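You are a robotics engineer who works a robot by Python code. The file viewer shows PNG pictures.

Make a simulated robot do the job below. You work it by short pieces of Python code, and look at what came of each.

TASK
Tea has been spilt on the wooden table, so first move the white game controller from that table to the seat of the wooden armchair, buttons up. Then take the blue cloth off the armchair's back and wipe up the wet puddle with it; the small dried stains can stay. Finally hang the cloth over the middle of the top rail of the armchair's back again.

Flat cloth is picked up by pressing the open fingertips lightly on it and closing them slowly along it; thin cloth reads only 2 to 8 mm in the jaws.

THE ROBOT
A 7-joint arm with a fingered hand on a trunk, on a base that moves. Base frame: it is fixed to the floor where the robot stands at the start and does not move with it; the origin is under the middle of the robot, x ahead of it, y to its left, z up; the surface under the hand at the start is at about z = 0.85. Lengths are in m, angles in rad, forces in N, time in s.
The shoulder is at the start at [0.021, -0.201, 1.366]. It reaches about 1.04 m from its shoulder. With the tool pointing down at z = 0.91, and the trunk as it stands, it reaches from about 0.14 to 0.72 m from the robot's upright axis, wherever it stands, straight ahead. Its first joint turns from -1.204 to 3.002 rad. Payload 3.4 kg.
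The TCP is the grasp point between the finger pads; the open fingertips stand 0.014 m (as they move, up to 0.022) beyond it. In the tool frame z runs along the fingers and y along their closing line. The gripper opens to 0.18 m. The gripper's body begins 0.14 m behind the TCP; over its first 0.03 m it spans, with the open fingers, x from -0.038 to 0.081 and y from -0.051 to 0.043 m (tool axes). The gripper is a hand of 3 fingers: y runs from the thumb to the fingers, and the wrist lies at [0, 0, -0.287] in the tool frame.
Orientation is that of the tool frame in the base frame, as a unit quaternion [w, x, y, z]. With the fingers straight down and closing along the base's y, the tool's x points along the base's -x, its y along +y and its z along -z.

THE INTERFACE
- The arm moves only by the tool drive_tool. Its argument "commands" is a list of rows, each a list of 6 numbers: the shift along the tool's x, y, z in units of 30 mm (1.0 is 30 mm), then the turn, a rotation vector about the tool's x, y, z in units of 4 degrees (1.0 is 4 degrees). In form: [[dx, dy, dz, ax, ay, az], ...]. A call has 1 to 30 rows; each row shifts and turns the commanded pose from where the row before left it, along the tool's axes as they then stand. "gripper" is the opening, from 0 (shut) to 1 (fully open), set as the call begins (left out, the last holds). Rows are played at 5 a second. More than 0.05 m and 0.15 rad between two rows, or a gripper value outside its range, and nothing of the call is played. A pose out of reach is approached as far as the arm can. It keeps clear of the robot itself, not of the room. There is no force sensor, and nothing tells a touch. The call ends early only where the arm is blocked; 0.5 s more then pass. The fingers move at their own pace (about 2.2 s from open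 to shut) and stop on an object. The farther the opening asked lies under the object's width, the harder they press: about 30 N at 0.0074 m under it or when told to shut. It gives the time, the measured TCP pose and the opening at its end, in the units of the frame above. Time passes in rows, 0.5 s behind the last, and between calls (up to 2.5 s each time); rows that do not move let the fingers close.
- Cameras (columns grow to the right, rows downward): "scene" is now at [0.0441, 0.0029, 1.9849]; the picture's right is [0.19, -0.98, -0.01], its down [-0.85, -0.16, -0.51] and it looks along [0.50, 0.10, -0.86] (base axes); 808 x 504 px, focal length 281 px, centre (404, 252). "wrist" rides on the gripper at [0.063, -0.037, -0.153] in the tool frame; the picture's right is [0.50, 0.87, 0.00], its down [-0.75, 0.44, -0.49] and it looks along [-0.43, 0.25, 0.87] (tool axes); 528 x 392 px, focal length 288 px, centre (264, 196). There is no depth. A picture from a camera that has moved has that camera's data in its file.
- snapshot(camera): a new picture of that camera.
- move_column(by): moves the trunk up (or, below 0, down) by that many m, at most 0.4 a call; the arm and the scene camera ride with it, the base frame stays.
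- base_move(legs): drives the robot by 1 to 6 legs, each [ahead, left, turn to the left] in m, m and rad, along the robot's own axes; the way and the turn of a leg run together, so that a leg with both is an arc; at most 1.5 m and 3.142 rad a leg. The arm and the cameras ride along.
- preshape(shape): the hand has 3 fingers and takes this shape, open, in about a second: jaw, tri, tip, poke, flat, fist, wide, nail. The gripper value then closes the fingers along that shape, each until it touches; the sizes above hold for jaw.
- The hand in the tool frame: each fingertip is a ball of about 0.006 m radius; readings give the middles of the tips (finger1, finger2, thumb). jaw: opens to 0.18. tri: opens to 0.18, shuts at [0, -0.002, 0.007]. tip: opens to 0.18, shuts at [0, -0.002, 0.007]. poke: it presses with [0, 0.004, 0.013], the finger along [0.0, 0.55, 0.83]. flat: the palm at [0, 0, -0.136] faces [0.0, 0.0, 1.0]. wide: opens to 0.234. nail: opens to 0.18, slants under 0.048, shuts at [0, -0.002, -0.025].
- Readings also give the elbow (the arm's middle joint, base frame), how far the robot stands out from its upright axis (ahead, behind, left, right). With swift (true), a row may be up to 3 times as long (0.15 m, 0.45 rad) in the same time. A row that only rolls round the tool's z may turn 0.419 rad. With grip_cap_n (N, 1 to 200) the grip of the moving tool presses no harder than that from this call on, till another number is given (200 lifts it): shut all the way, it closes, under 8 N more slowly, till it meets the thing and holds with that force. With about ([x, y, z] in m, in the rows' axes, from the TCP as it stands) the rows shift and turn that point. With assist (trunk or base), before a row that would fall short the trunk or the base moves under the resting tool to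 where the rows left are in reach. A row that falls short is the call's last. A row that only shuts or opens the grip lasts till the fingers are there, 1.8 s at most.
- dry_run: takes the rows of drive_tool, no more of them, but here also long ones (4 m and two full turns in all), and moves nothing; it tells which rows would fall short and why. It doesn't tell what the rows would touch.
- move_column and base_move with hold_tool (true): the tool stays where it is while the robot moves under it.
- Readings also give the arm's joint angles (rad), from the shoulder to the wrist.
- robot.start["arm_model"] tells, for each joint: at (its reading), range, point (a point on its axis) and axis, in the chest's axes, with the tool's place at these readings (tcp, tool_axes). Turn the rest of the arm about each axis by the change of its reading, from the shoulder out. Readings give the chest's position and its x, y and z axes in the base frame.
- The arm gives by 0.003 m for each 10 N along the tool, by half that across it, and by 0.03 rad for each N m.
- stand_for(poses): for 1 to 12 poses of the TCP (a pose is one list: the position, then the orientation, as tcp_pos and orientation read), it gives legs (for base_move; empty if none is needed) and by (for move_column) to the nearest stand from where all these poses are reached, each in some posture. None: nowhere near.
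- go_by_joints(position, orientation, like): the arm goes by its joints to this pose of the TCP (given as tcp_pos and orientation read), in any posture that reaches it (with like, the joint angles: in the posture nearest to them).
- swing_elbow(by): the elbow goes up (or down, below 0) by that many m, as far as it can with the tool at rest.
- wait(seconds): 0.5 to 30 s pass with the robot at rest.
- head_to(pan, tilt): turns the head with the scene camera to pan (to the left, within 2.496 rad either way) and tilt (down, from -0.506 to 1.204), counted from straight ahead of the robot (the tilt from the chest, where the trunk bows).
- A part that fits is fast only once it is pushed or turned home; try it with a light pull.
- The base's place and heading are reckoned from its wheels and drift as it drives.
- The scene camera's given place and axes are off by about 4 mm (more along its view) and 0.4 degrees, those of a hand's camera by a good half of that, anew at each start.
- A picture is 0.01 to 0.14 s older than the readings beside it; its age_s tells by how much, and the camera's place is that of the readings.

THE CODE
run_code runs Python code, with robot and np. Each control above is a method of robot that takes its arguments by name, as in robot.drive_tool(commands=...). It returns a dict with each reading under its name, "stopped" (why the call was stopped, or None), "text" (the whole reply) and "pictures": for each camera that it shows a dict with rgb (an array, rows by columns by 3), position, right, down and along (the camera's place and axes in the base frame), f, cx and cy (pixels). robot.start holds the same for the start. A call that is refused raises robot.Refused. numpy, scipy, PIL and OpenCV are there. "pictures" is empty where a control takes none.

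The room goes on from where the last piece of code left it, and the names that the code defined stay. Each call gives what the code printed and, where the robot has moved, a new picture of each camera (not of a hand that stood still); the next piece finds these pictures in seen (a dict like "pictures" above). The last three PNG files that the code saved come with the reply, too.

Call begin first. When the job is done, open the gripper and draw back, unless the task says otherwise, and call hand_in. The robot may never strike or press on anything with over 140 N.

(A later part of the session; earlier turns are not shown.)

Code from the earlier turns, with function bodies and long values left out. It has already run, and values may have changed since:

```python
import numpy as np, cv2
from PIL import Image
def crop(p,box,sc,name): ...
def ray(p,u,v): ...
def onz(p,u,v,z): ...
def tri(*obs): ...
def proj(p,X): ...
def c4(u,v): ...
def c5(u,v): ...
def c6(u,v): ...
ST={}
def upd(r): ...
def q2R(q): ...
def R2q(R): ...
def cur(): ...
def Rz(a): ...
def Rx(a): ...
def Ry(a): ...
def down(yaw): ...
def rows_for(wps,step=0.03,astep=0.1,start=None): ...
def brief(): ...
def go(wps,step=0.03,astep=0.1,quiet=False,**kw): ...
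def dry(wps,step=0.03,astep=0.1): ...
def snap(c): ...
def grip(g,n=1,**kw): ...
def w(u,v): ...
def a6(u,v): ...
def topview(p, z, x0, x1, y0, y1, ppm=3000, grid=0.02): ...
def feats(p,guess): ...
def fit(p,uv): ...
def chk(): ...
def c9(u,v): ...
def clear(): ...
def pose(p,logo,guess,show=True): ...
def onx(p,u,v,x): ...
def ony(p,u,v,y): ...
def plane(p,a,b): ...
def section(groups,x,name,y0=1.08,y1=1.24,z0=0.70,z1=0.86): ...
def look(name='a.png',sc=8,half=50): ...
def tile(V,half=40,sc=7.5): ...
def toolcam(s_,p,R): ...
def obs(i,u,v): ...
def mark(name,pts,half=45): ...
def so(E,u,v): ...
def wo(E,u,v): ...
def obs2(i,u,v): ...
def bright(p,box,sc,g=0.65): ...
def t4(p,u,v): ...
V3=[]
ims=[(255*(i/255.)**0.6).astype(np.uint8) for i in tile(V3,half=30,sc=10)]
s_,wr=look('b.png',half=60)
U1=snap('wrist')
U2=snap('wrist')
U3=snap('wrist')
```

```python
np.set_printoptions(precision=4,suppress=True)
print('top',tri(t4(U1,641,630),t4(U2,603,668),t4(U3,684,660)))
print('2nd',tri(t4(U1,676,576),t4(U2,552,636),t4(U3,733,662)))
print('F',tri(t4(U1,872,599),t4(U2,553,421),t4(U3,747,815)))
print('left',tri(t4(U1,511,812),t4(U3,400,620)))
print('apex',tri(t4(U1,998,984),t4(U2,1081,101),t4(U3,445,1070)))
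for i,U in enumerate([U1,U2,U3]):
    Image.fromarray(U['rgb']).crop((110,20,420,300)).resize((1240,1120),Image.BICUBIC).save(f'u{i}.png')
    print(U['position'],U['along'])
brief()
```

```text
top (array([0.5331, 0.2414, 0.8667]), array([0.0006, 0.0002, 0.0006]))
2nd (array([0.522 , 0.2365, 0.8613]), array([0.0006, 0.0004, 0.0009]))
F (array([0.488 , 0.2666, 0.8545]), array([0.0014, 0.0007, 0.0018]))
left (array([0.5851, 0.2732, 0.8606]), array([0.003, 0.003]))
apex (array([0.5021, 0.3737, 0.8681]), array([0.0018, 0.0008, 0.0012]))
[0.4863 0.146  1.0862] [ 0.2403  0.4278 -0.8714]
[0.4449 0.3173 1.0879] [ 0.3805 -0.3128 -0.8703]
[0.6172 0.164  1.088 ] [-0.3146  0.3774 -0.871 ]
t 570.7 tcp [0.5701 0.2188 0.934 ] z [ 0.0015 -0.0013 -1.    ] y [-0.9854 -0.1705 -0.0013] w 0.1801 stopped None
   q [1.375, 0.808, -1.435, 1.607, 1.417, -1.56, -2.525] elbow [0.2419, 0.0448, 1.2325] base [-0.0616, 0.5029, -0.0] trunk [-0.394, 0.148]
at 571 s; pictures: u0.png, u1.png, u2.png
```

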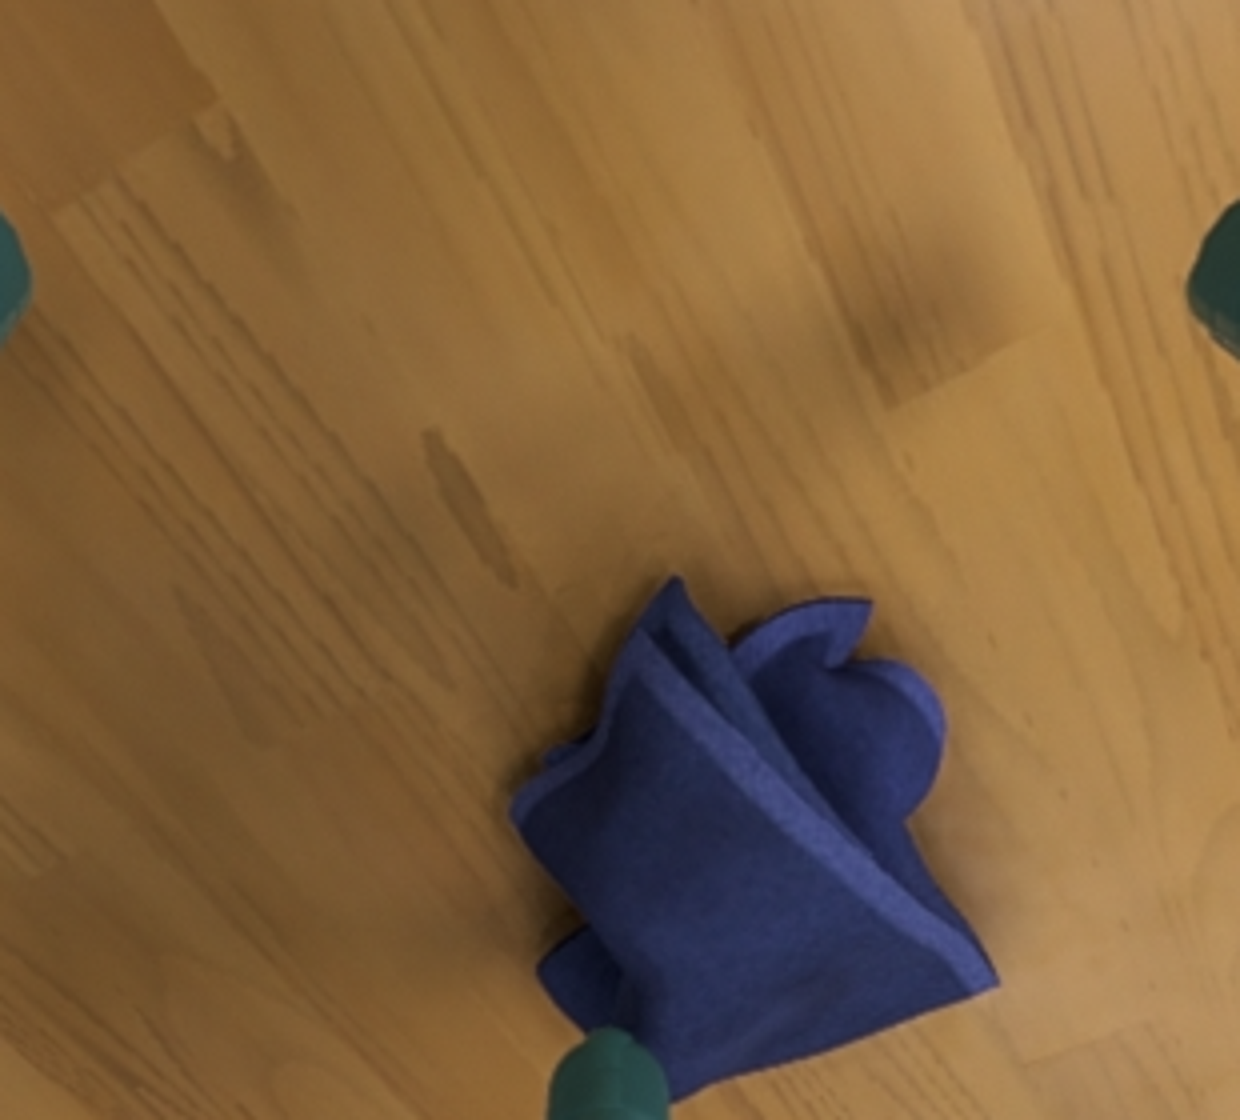

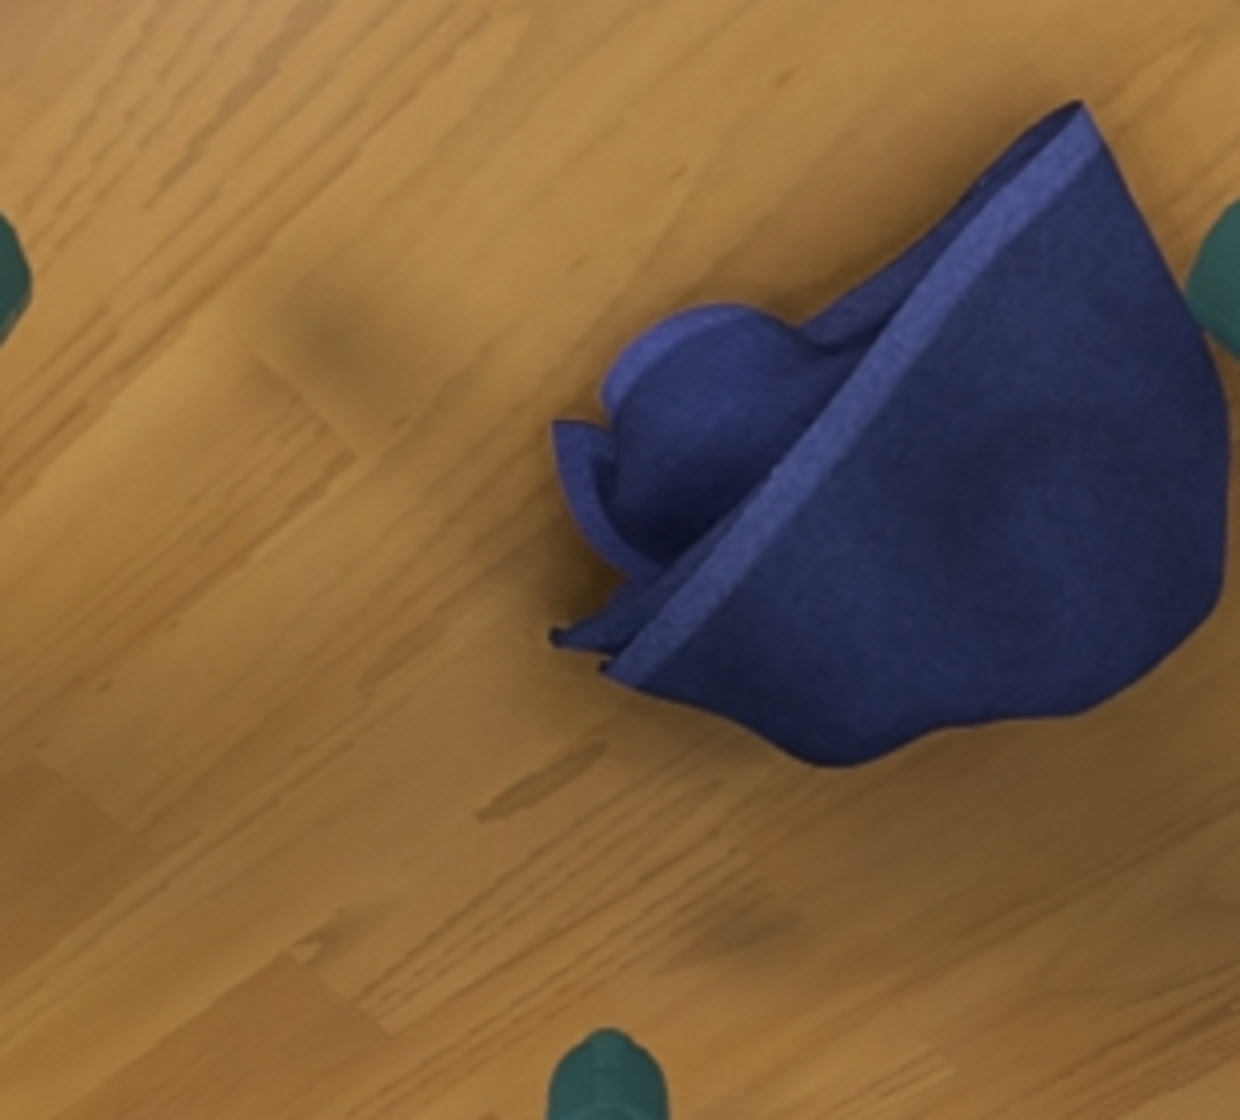

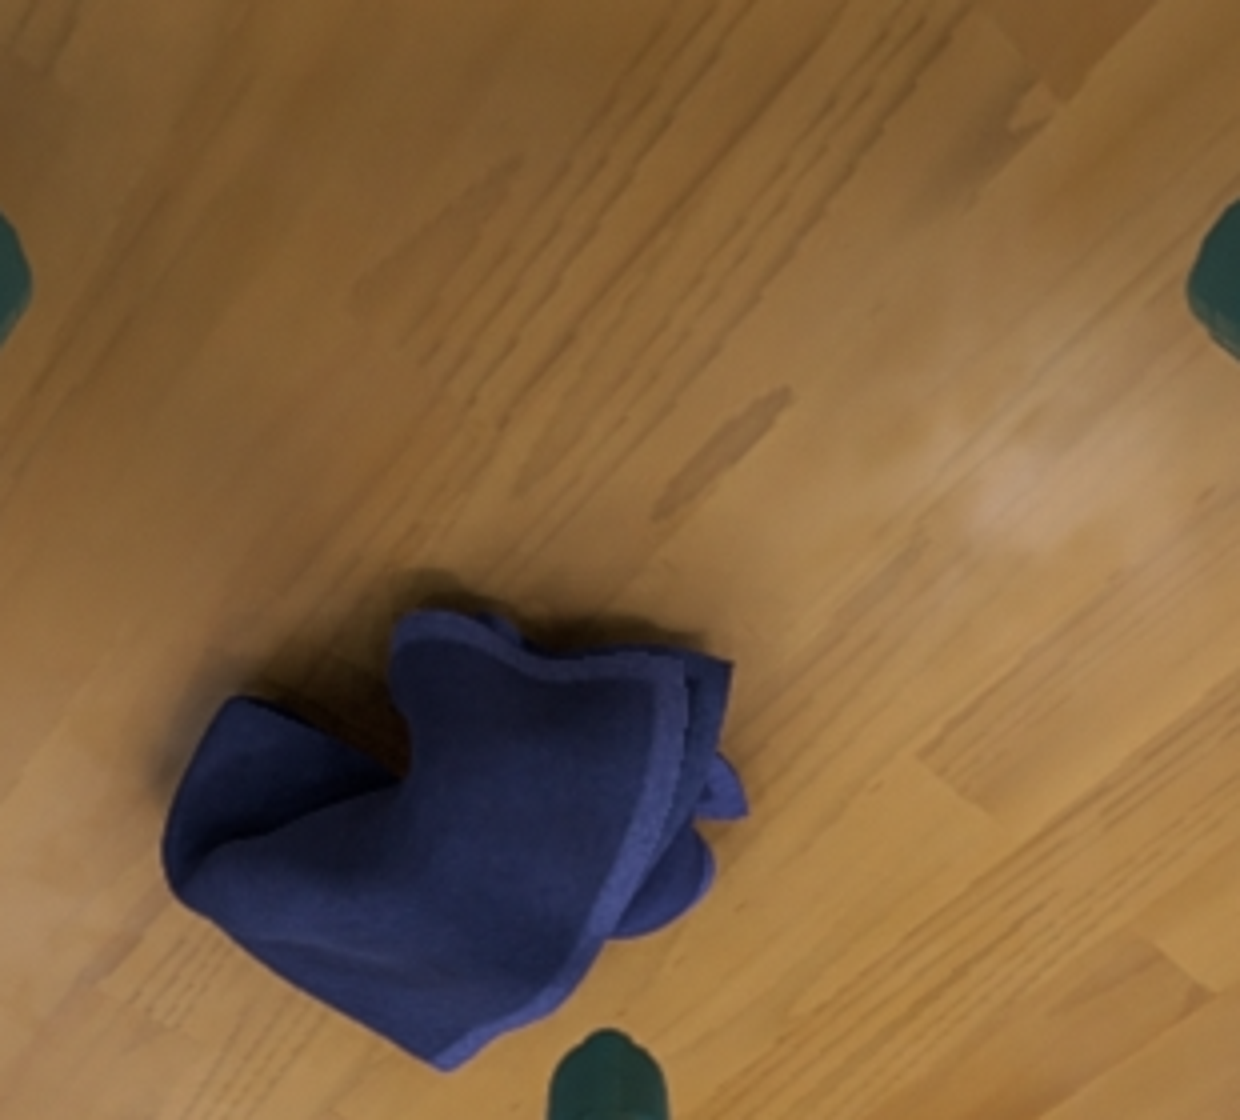

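```python
def dens(P,n=200):
    P=np.array(P,float);s=np.r_[0,np.cumsum(np.linalg.norm(np.diff(P,axis=0),axis=1))];t=np.linspace(0,s[-1],n)
    return np.c_[np.interp(t,s,P[:,0]),np.interp(t,s,P[:,1])]
def curve(A,PA,B,PB):
    D=dens(PB)
    for a in PA:
        best=min(((tri(t4(A,*a),t4(B,*b))) for b in D),key=lambda r:r[1].sum())
        print(a,best[0],best[1].round(4))
h1=[(641,630),(700,685),(760,745),(820,810),(880,865),(940,915),(975,950),(998,984)]
h3=[(684,660),(690,720),(675,780),(650,840),(620,900),(590,960),(560,1005),(500,1040),(445,1070)]
h2=[(603,668),(700,552),(770,470),(850,375),(930,265),(1000,180),(1081,101)]
curve(U1,h1,U3,h3);print();curve(U2,h2,U3,h3);print('2nd hem')
s1=[(676,576),(695,610),(730,650),(770,720),(820,790)];s3=[(733,662),(725,720),(712,770),(690,830),(640,890)]
curve(U1,s1,U3,s3);print('end edge')
e1=[(641,630),(615,665),(603,720),(560,765),(511,805)];e2=[(603,668),(650,695),(720,712),(780,752),(830,768),(880,752),(940,727)]
e3=[(684,660),(620,655),(560,660),(520,645),(470,615),(420,610),(395,630)]
curve(U1,e1,U2,e2);print();curve(U2,e2,U3,e3)
Image.fromarray(topview(U1,0.863,0.46,0.64,0.20,0.40,ppm=4500,grid=0.01)).save('a.png')
```

```text
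(641, 630) [0.5332 0.2414 0.867 ] [0.0006 0.0006]
(700, 685) [0.5258 0.2511 0.8815] [0.0001 0.0001]
(760, 745) [0.5205 0.2658 0.8885] [0. 0.]
(820, 810) [0.516  0.2828 0.8934] [0.0001 0.0001]
(880, 865) [0.5108 0.3003 0.8953] [0.0001 0.0001]
(940, 915) [0.5055 0.3237 0.8903] [0.0001 0.0001]
(975, 950) [0.5034 0.346  0.8808] [0.0001 0.0001]
(998, 984) [0.503  0.3658 0.8739] [0.0001 0.0001]

(603, 668) [0.5329 0.2417 0.8671] [0.0003 0.0003]
(700, 552) [0.5165 0.2787 0.8905] [0. 0.]
(770, 470) [0.511  0.298  0.8937] [0. 0.]
(850, 375) [0.5065 0.318  0.8935] [0.0001 0.0001]
(930, 265) [0.5032 0.3387 0.8828] [0. 0.]
(1000, 180) [0.5014 0.3559 0.875 ] [0.0001 0.0001]
(1081, 101) [0.5011 0.3738 0.8687] [0.0001 0.0001]
2nd hem
(676, 576) [0.522  0.237  0.8603] [0.0007 0.0007]
(695, 610) [0.5208 0.2414 0.8692] [0. 0.]
(730, 650) [0.5176 0.2493 0.8774] [0. 0.]
(770, 720) [0.5158 0.2602 0.8908] [0.0001 0.0001]
(820, 790) [0.5139 0.2785 0.8933] [0. 0.]
end edge
(641, 630) [0.5335 0.2412 0.8659] [0.0001 0.0001]
(615, 665) [0.5419 0.2448 0.868 ] [0. 0.]
(603, 720) [0.5495 0.2526 0.8733] [0.0001 0.0001]
(560, 765) [0.5634 0.2579 0.8727] [0.0001 0.0001]
(511, 805) [0.5797 0.263  0.87  ] [0.0001 0.0001]

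(603, 668) [0.5329 0.2417 0.8671] [0.0003 0.0003]
(650, 695) [0.5429 0.2464 0.8708] [0.0001 0.0001]
(720, 712) [0.5548 0.256  0.873 ] [0. 0.]
(780, 752) [0.5714 0.2599 0.8729] [0.0001 0.0001]
(830, 768) [0.5829 0.2657 0.8714] [0.0001 0.0001]
(880, 752) [0.5863 0.2755 0.8702] [0.0013 0.0013]
(940, 727) [0.5887 0.2841 0.8641] [0.0073 0.0073]
at 571 s; pictures: a.png
```

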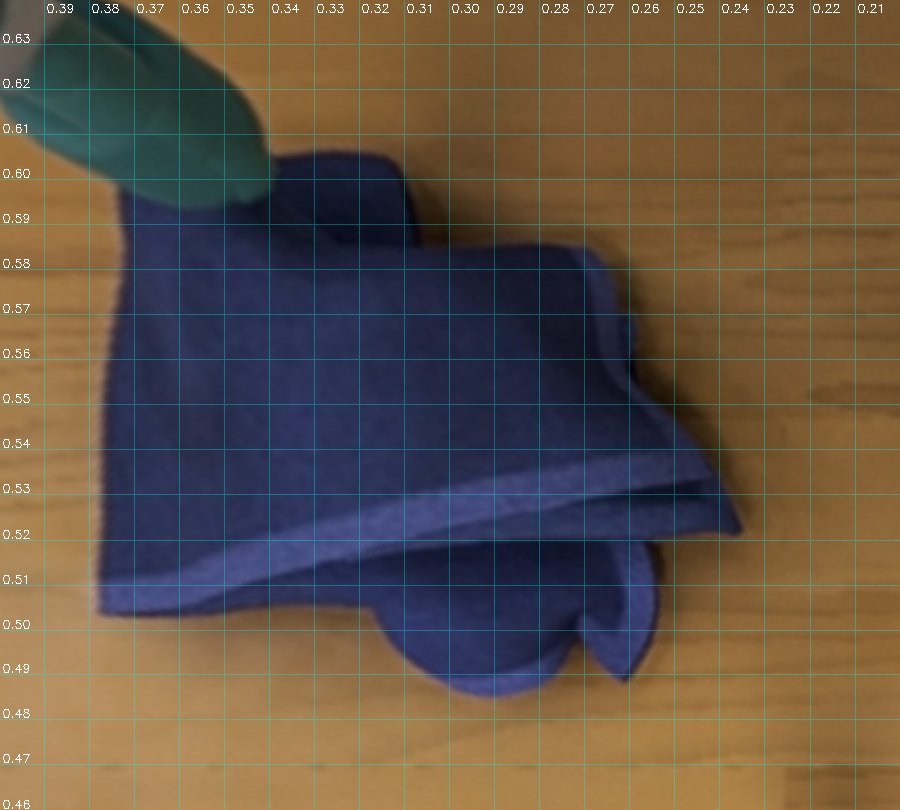

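```python
p,R=cur()
Rg=Ry(-40)@down(-90); Pg=np.array([0.536,0.269,0.882])
pre=Pg-0.08*Rg[:,2]
wps=[(np.array([0.55,0.23,0.99]),down(100)),(np.array([0.54,0.25,0.99]),down(10)),(np.array([0.52,0.269,0.99]),down(-90)),(pre,Rg),(Pg,Rg)]
r=dry(wps,astep=0.14)
print(ST.keys())
print(ST.get('chest'))
```

```text
every row is in reach
fingertips at the last pose, as now bent (base frame): [[0.577, 0.354, 0.907], [0.577, 0.187, 0.907], [0.466, 0.27, 0.815]]
dict_keys(['stopped', 'clock', 'tcp_pos', 'orientation', 'width', 'shape', 'fingertips', 'joint angles', 'elbow', 'trunk travel left (down, up)', 'robot x, y, heading', 'stands out', 'chest position', 'chest axes', 'head pan, tilt', "joints allow a turn about the tool's z of"])
None
at 571 s; pictures: scene, wrist
```

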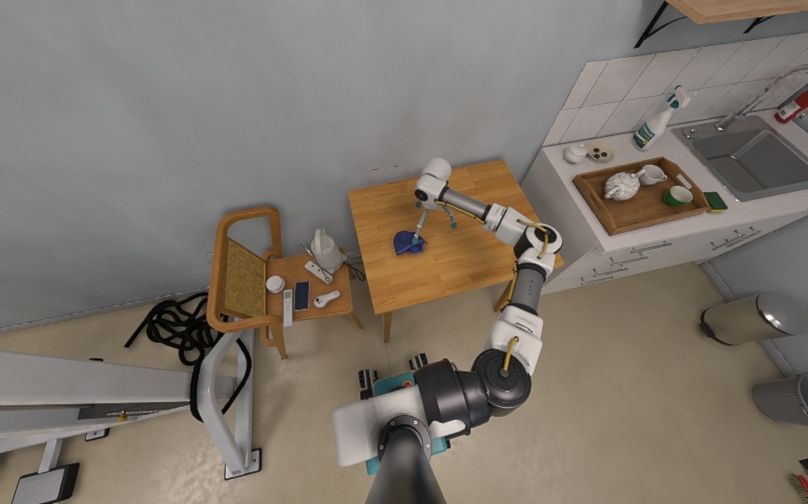

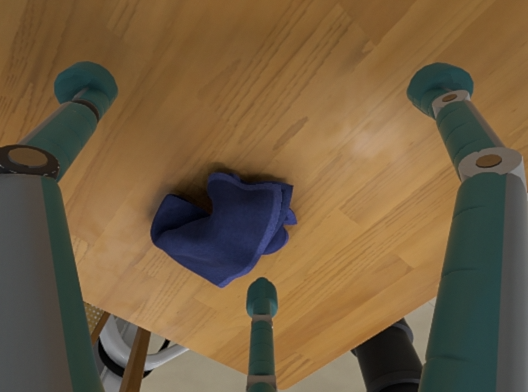

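```python
go(wps[:1],gripper=0.22)
go(wps[1:4],astep=0.12)
print(ST['fingertips'],clear())
s_,wr=mark('a.png',[Pg+0.007*Rg[:,2],np.array([0.5331,0.2414,0.8667]),np.array([0.5205,0.2658,0.8885])])
```

```text
t 572.0 tcp [0.5512 0.2305 0.9914] z [ 0.0028  0.0003 -1.    ] y [-0.9841 -0.1776 -0.0028] w 0.1031 stopped None
   q [1.454, 0.845, -1.412, 1.719, 1.484, -1.642, -2.461] elbow [0.2388, 0.0312, 1.2571] base [-0.0617, 0.5029, -0.0] trunk [-0.394, 0.148]
t 580.8 tcp [0.4824 0.2693 0.9441] z [ 0.64   -0.0062 -0.7683] y [0.7684 0.0037 0.64  ] w 0.0384 stopped None
   q [1.023, 1.161, -1.52, 2.407, 0.372, -1.281, 1.428] elbow [0.1194, -0.0397, 1.1887] base [-0.0617, 0.5029, -0.0] trunk [-0.394, 0.148]
table clearance (axis) upper,fore,hand [0.3748 0.3146 0.0941] shoulder [-0.0383  0.3006  1.2867]
[[0.023, 0.0133, 0.0072], [-0.0221, 0.0132, 0.0073], [-0.0002, -0.0259, 0.0069]] None
at 581 s; pictures: scene, wrist, a.png
```

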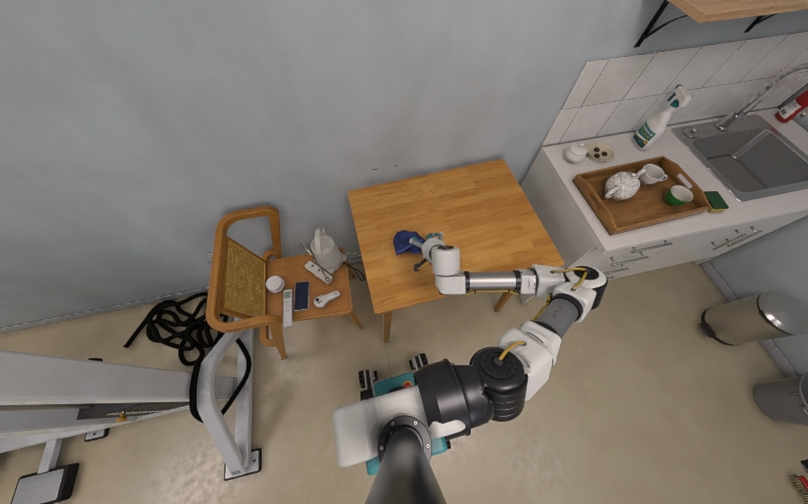

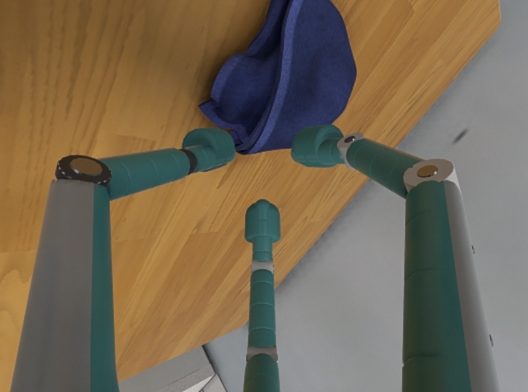

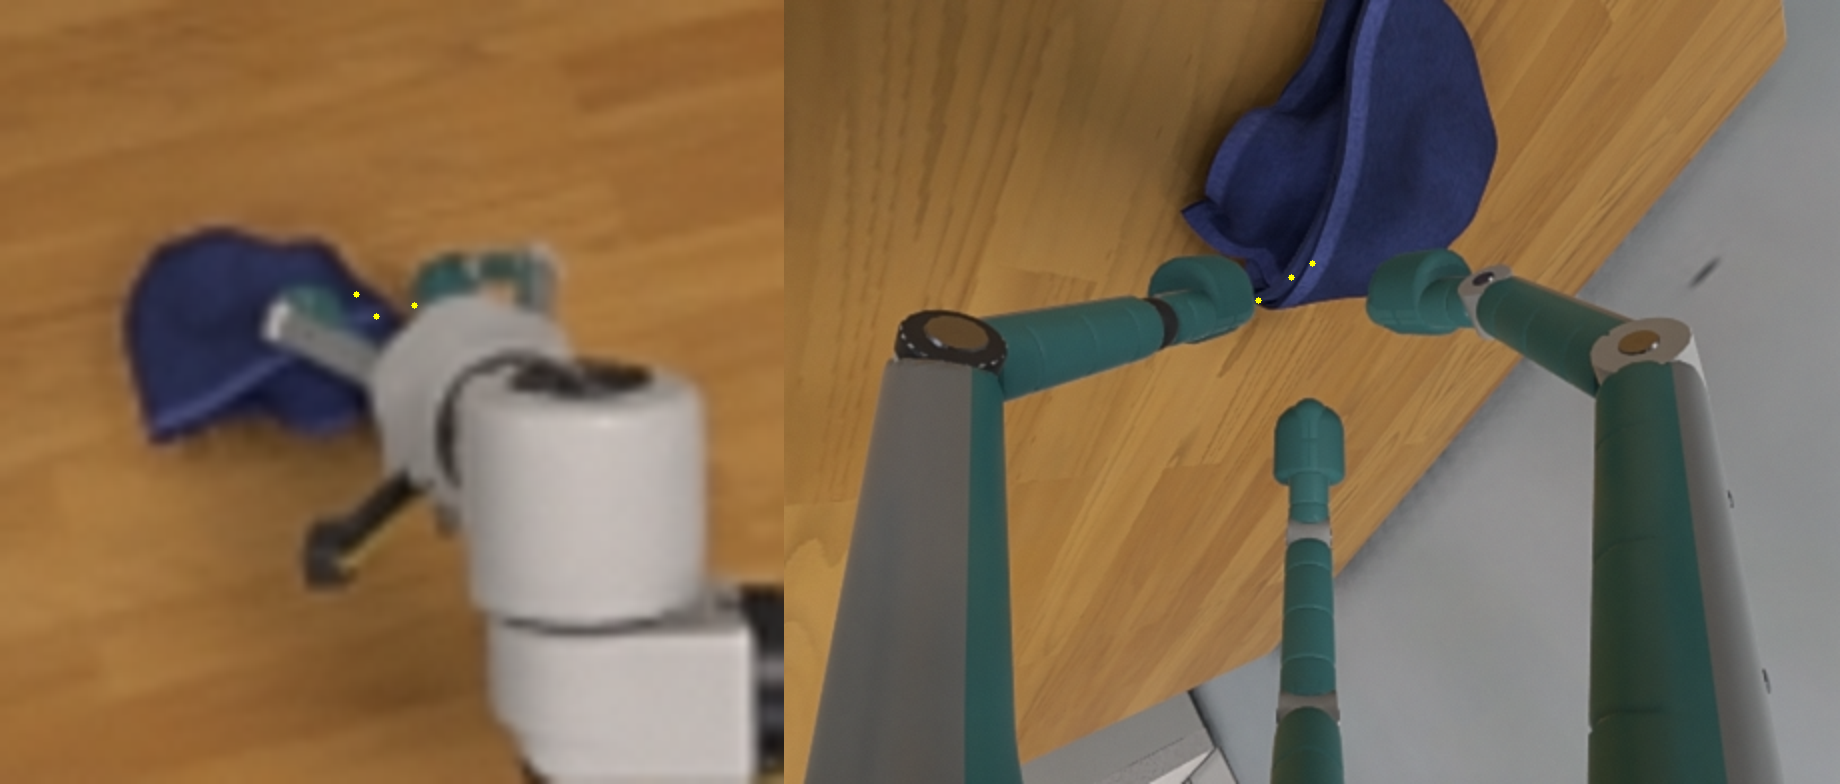

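```python
Pg=np.array([0.537,0.269,0.885])
go([(Pg-0.025*Rg[:,2],Rg)],step=0.012)
s_,wr=look('a.png')
go([(Pg,Rg)],step=0.006)
s_,wr=look('b.png')
```

```text
t 582.2 tcp [0.5217 0.2695 0.902 ] z [ 0.6407  0.0007 -0.7678] y [ 0.7678 -0.0063  0.6407] w 0.0384 stopped None
   q [0.967, 1.082, -1.525, 2.227, 0.321, -1.171, 1.417] elbow [0.1328, -0.0203, 1.1738] base [-0.0616, 0.5029, -0.0] trunk [-0.399, 0.143]
t 583.7 tcp [0.5366 0.2707 0.8869] z [ 0.6469 -0.0001 -0.7626] y [ 0.7626 -0.0045  0.6469] w 0.0384 stopped None
   q [0.951, 1.049, -1.525, 2.155, 0.3, -1.131, 1.414] elbow [0.1375, -0.0209, 1.1655] base [-0.0616, 0.5029, -0.0] trunk [-0.399, 0.143]
at 584 s; pictures: scene, wrist, a.png, b.png
```

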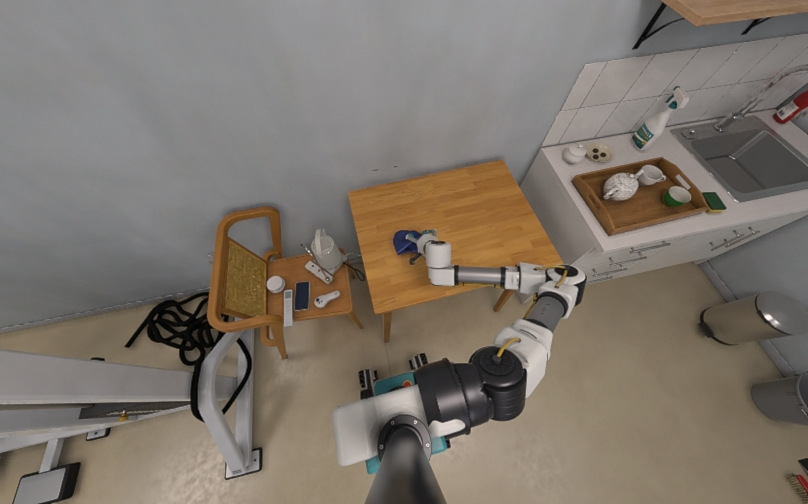

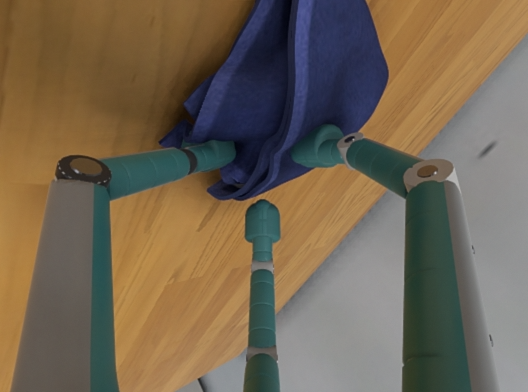

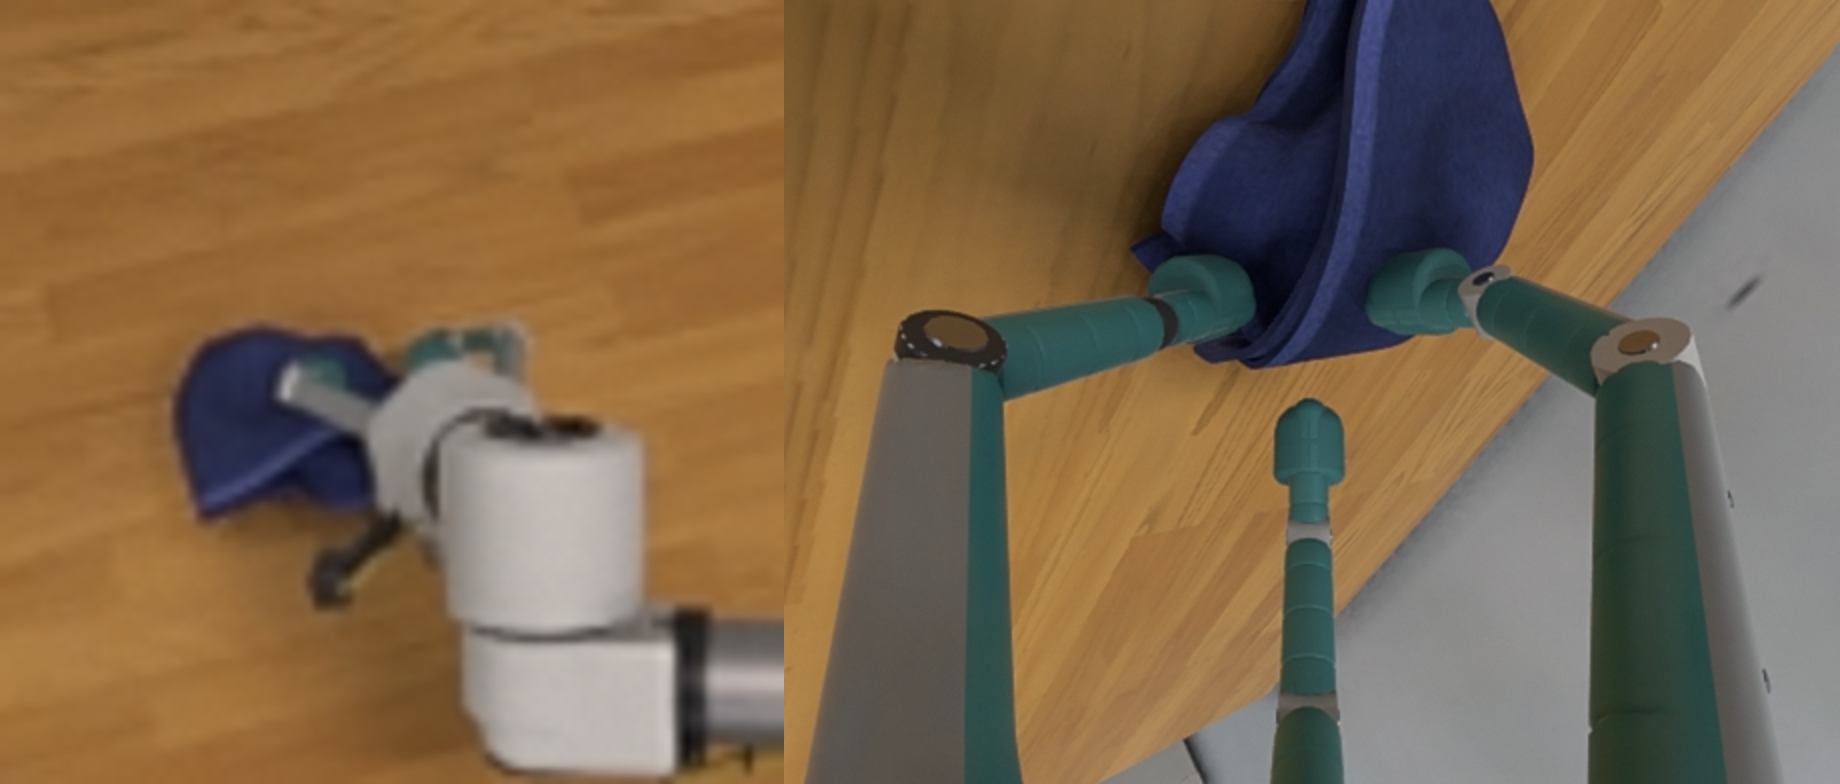

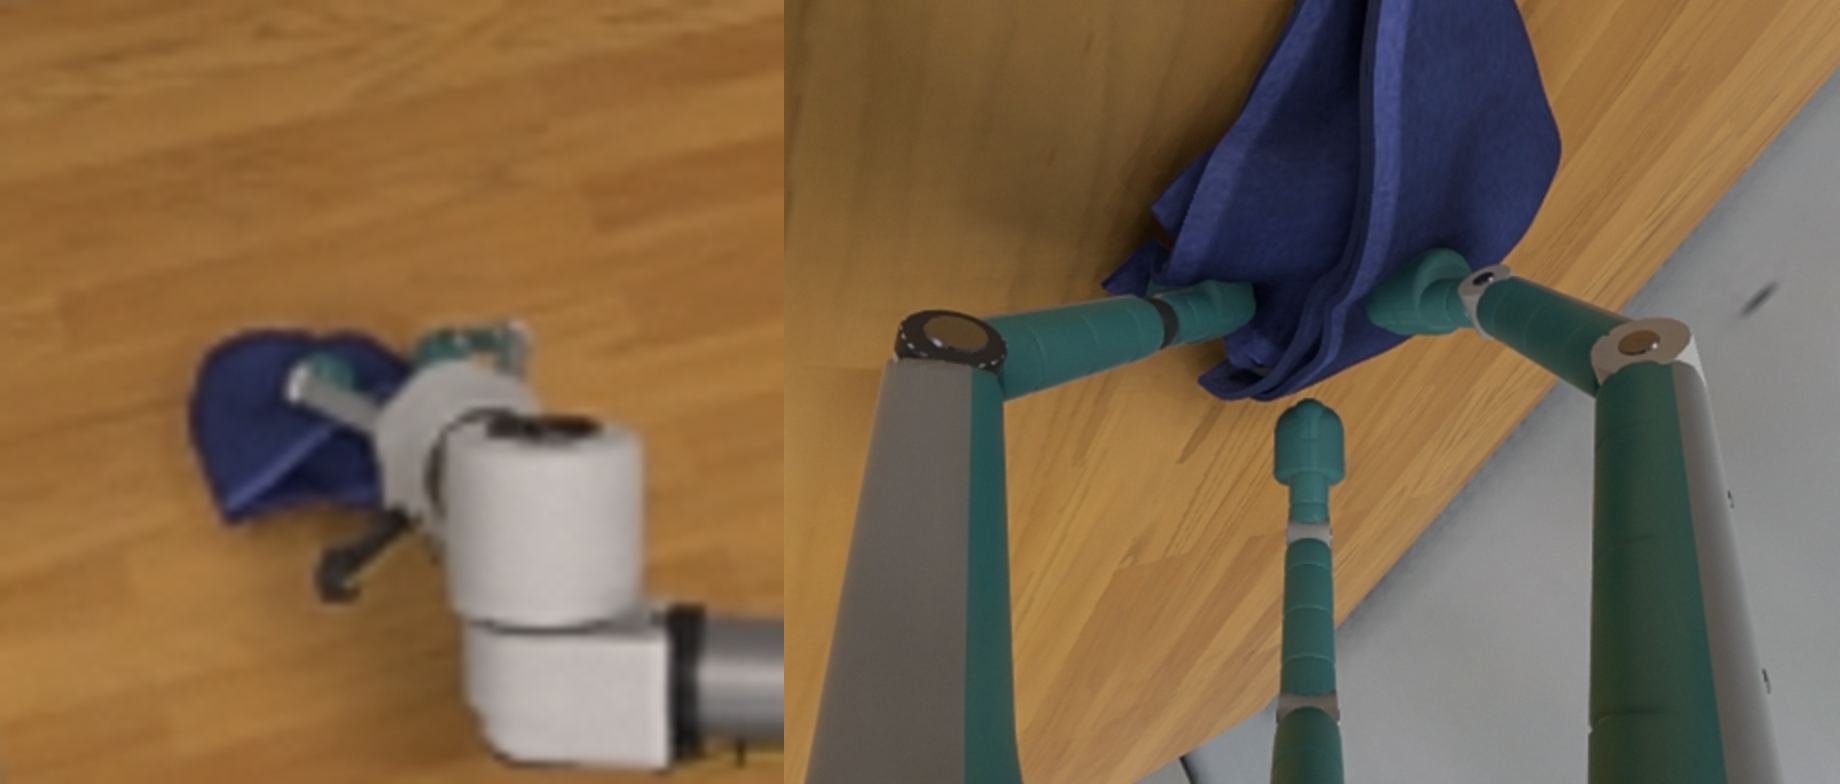

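```python
go([(Pg-0.022*Rg[:,2],Rg)],step=0.008)
P2=np.array([0.538,0.272,0.896])
go([(P2-0.02*Rg[:,2],Rg)],step=0.006,gripper=0.15)
s_,wr=look('a.png')
go([(P2,Rg)],step=0.005)
s_,wr=look('b.png')
```

```text
t 584.7 tcp [0.5241 0.2685 0.9011] z [ 0.6441  0.0021 -0.765 ] y [0.7649 0.0098 0.6441] w 0.0384 stopped None
   q [0.956, 1.082, -1.518, 2.218, 0.312, -1.161, 1.401] elbow [0.132, -0.0269, 1.1728] base [-0.0616, 0.5029, -0.0] trunk [-0.399, 0.143]
t 585.8 tcp [0.5243 0.2712 0.9104] z [ 0.6352 -0.0018 -0.7724] y [ 0.7724 -0.0009  0.6352] w 0.0263 stopped None
   q [0.997, 1.079, -1.531, 2.232, 0.353, -1.187, 1.407] elbow [0.1383, -0.0232, 1.1814] base [-0.0617, 0.5029, -0.0] trunk [-0.399, 0.143]
t 587.2 tcp [0.5391 0.2725 0.8965] z [ 0.6469  0.0025 -0.7626] y [ 0.7626 -0.0054  0.6468] w 0.0265 stopped None
   q [0.976, 1.052, -1.529, 2.171, 0.318, -1.145, 1.412] elbow [0.1418, -0.0182, 1.1699] base [-0.0616, 0.5029, -0.0] trunk [-0.399, 0.143]
at 587 s; pictures: scene, wrist, a.png, b.png
```

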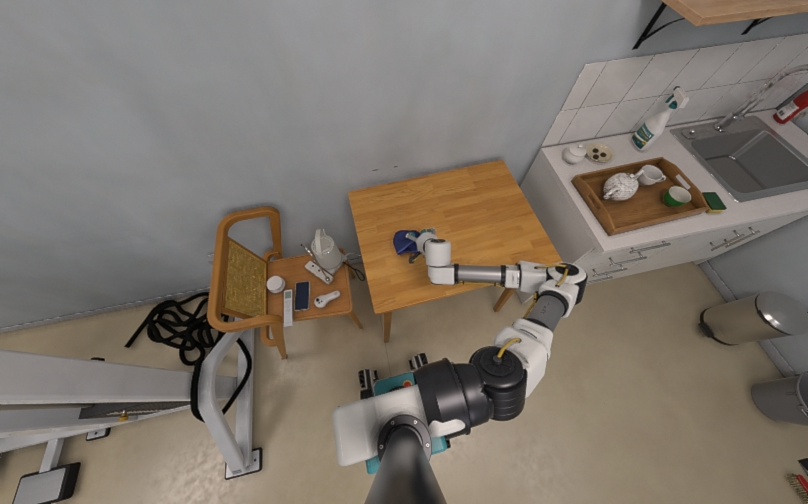

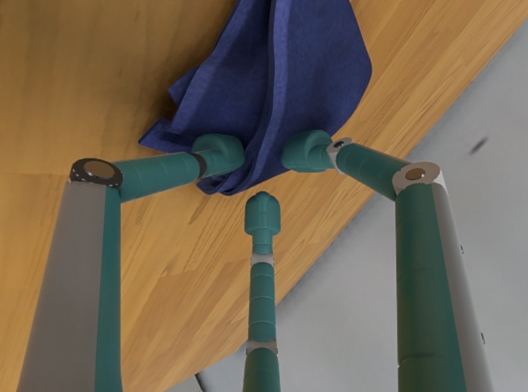

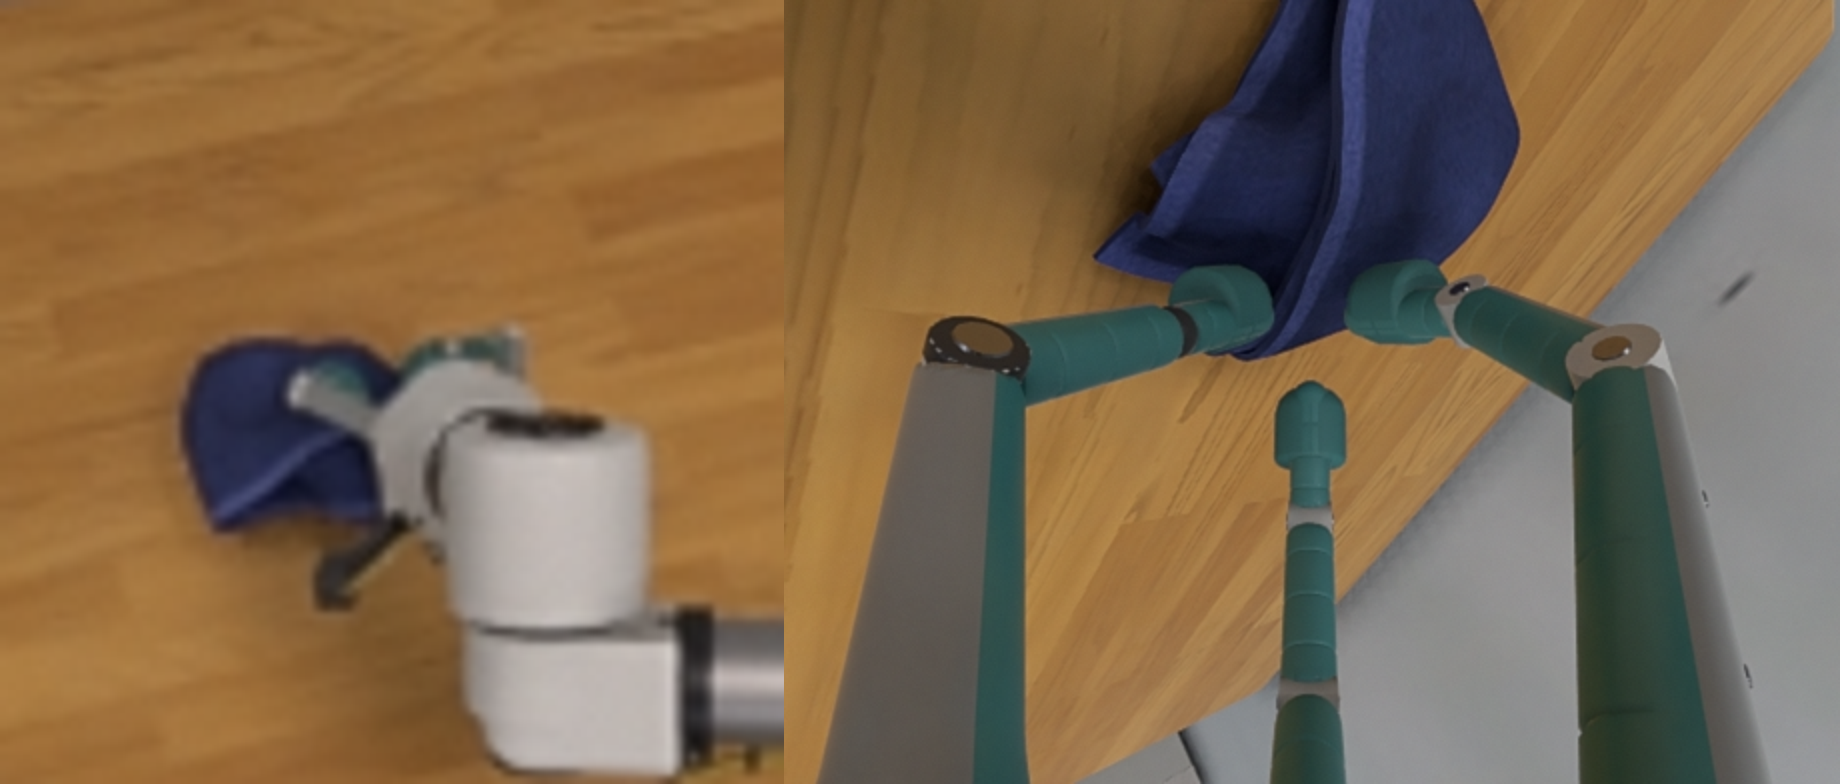

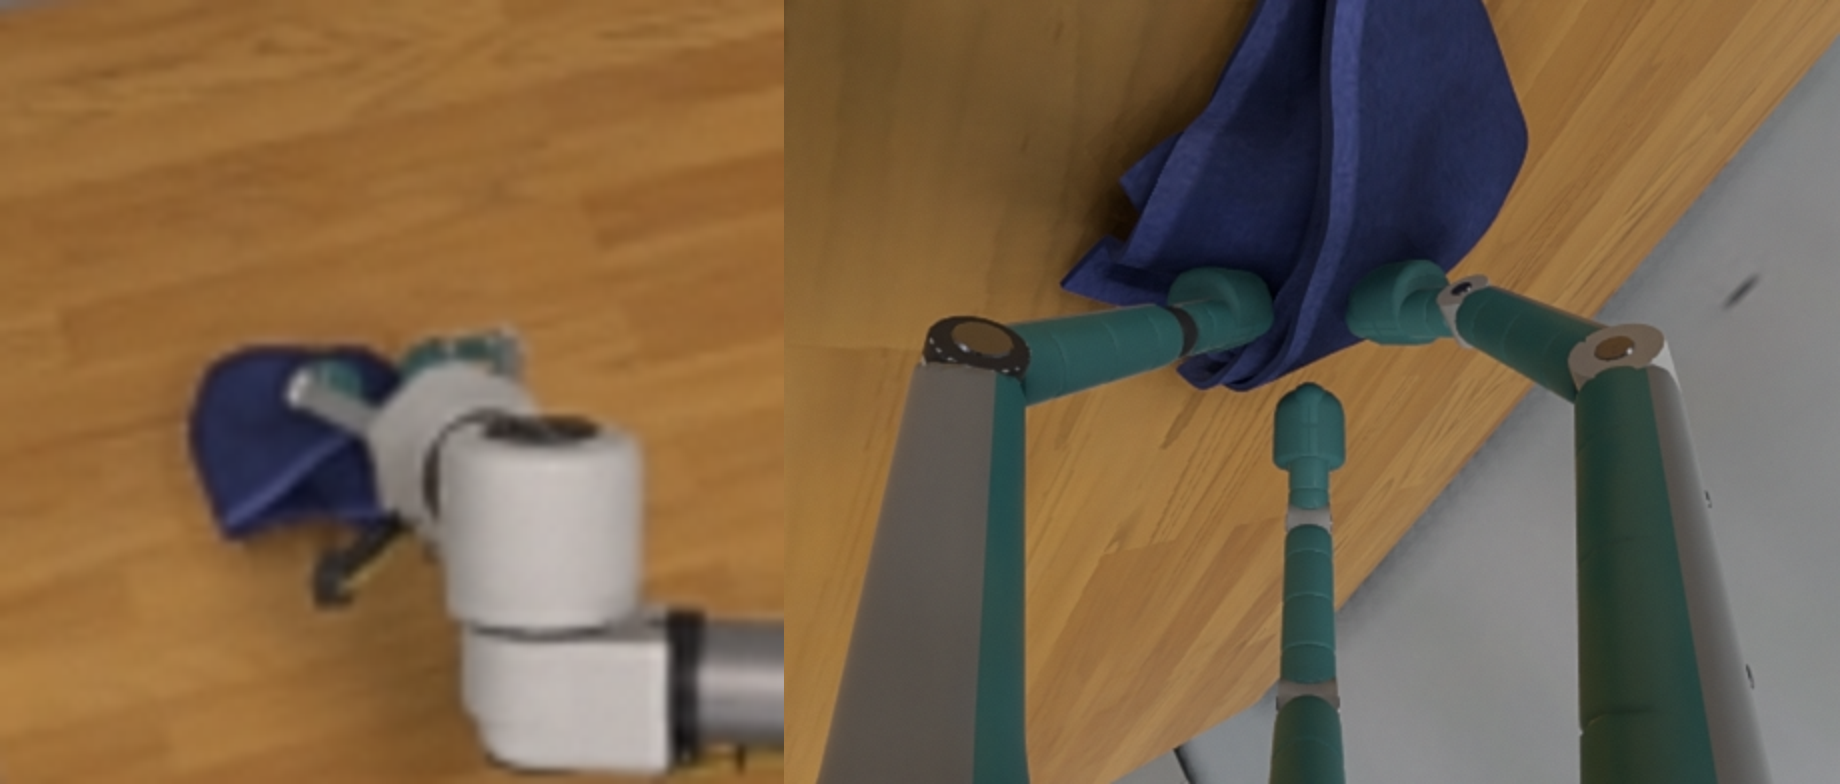

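```python
go([(P2+0.003*Rg[:,2],Rg)],step=0.003,quiet=True)
grip(0,n=8,grip_cap_n=6)
grip(0,n=3,grip_cap_n=18)
s_,wr=look('a.png')
go([(P2+np.array([0,0,0.06]),Rg)],step=0.008)
s_,wr=look('b.png');print(ST['fingertips'])
```

```text
t 589.5 tcp [0.5379 0.2722 0.8955] z [ 0.6455 -0.0053 -0.7638] y [0.7638 0.0019 0.6455] w 0.0 stopped None
   q [0.974, 1.045, -1.531, 2.168, 0.318, -1.15, 1.41] elbow [0.143, -0.0164, 1.1716] base [-0.0616, 0.5029, -0.0] trunk [-0.399, 0.143]
   tips [[0.0064, 0.0044, 0.0083], [-0.0054, 0.0046, 0.0088], [0.0001, -0.0068, 0.0079]]
t 590.2 tcp [0.5379 0.2722 0.8955] z [ 0.6465 -0.004  -0.7629] y [0.7629 0.0015 0.6465] w 0.0 stopped None
   q [0.974, 1.045, -1.531, 2.168, 0.318, -1.15, 1.41] elbow [0.143, -0.0164, 1.1716] base [-0.0616, 0.5029, -0.0] trunk [-0.399, 0.143]
   tips [[0.0065, 0.0049, 0.009], [-0.0066, 0.0046, 0.0076], [-0.001, -0.0057, 0.008]]
t 592.4 tcp [0.5403 0.272  0.9549] z [ 0.6407  0.0036 -0.7678] y [0.7678 0.0017 0.6407] w 0.0 stopped None
   q [1.093, 1.084, -1.499, 2.262, 0.469, -1.229, 1.356] elbow [0.1462, -0.0255, 1.1947] base [-0.0616, 0.5029, -0.0] trunk [-0.399, 0.143]
[[0.0065, 0.0049, 0.009], [-0.0066, 0.0046, 0.0076], [-0.001, -0.0057, 0.008]]
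at 593 s; pictures: scene, wrist, a.png, b.png
```

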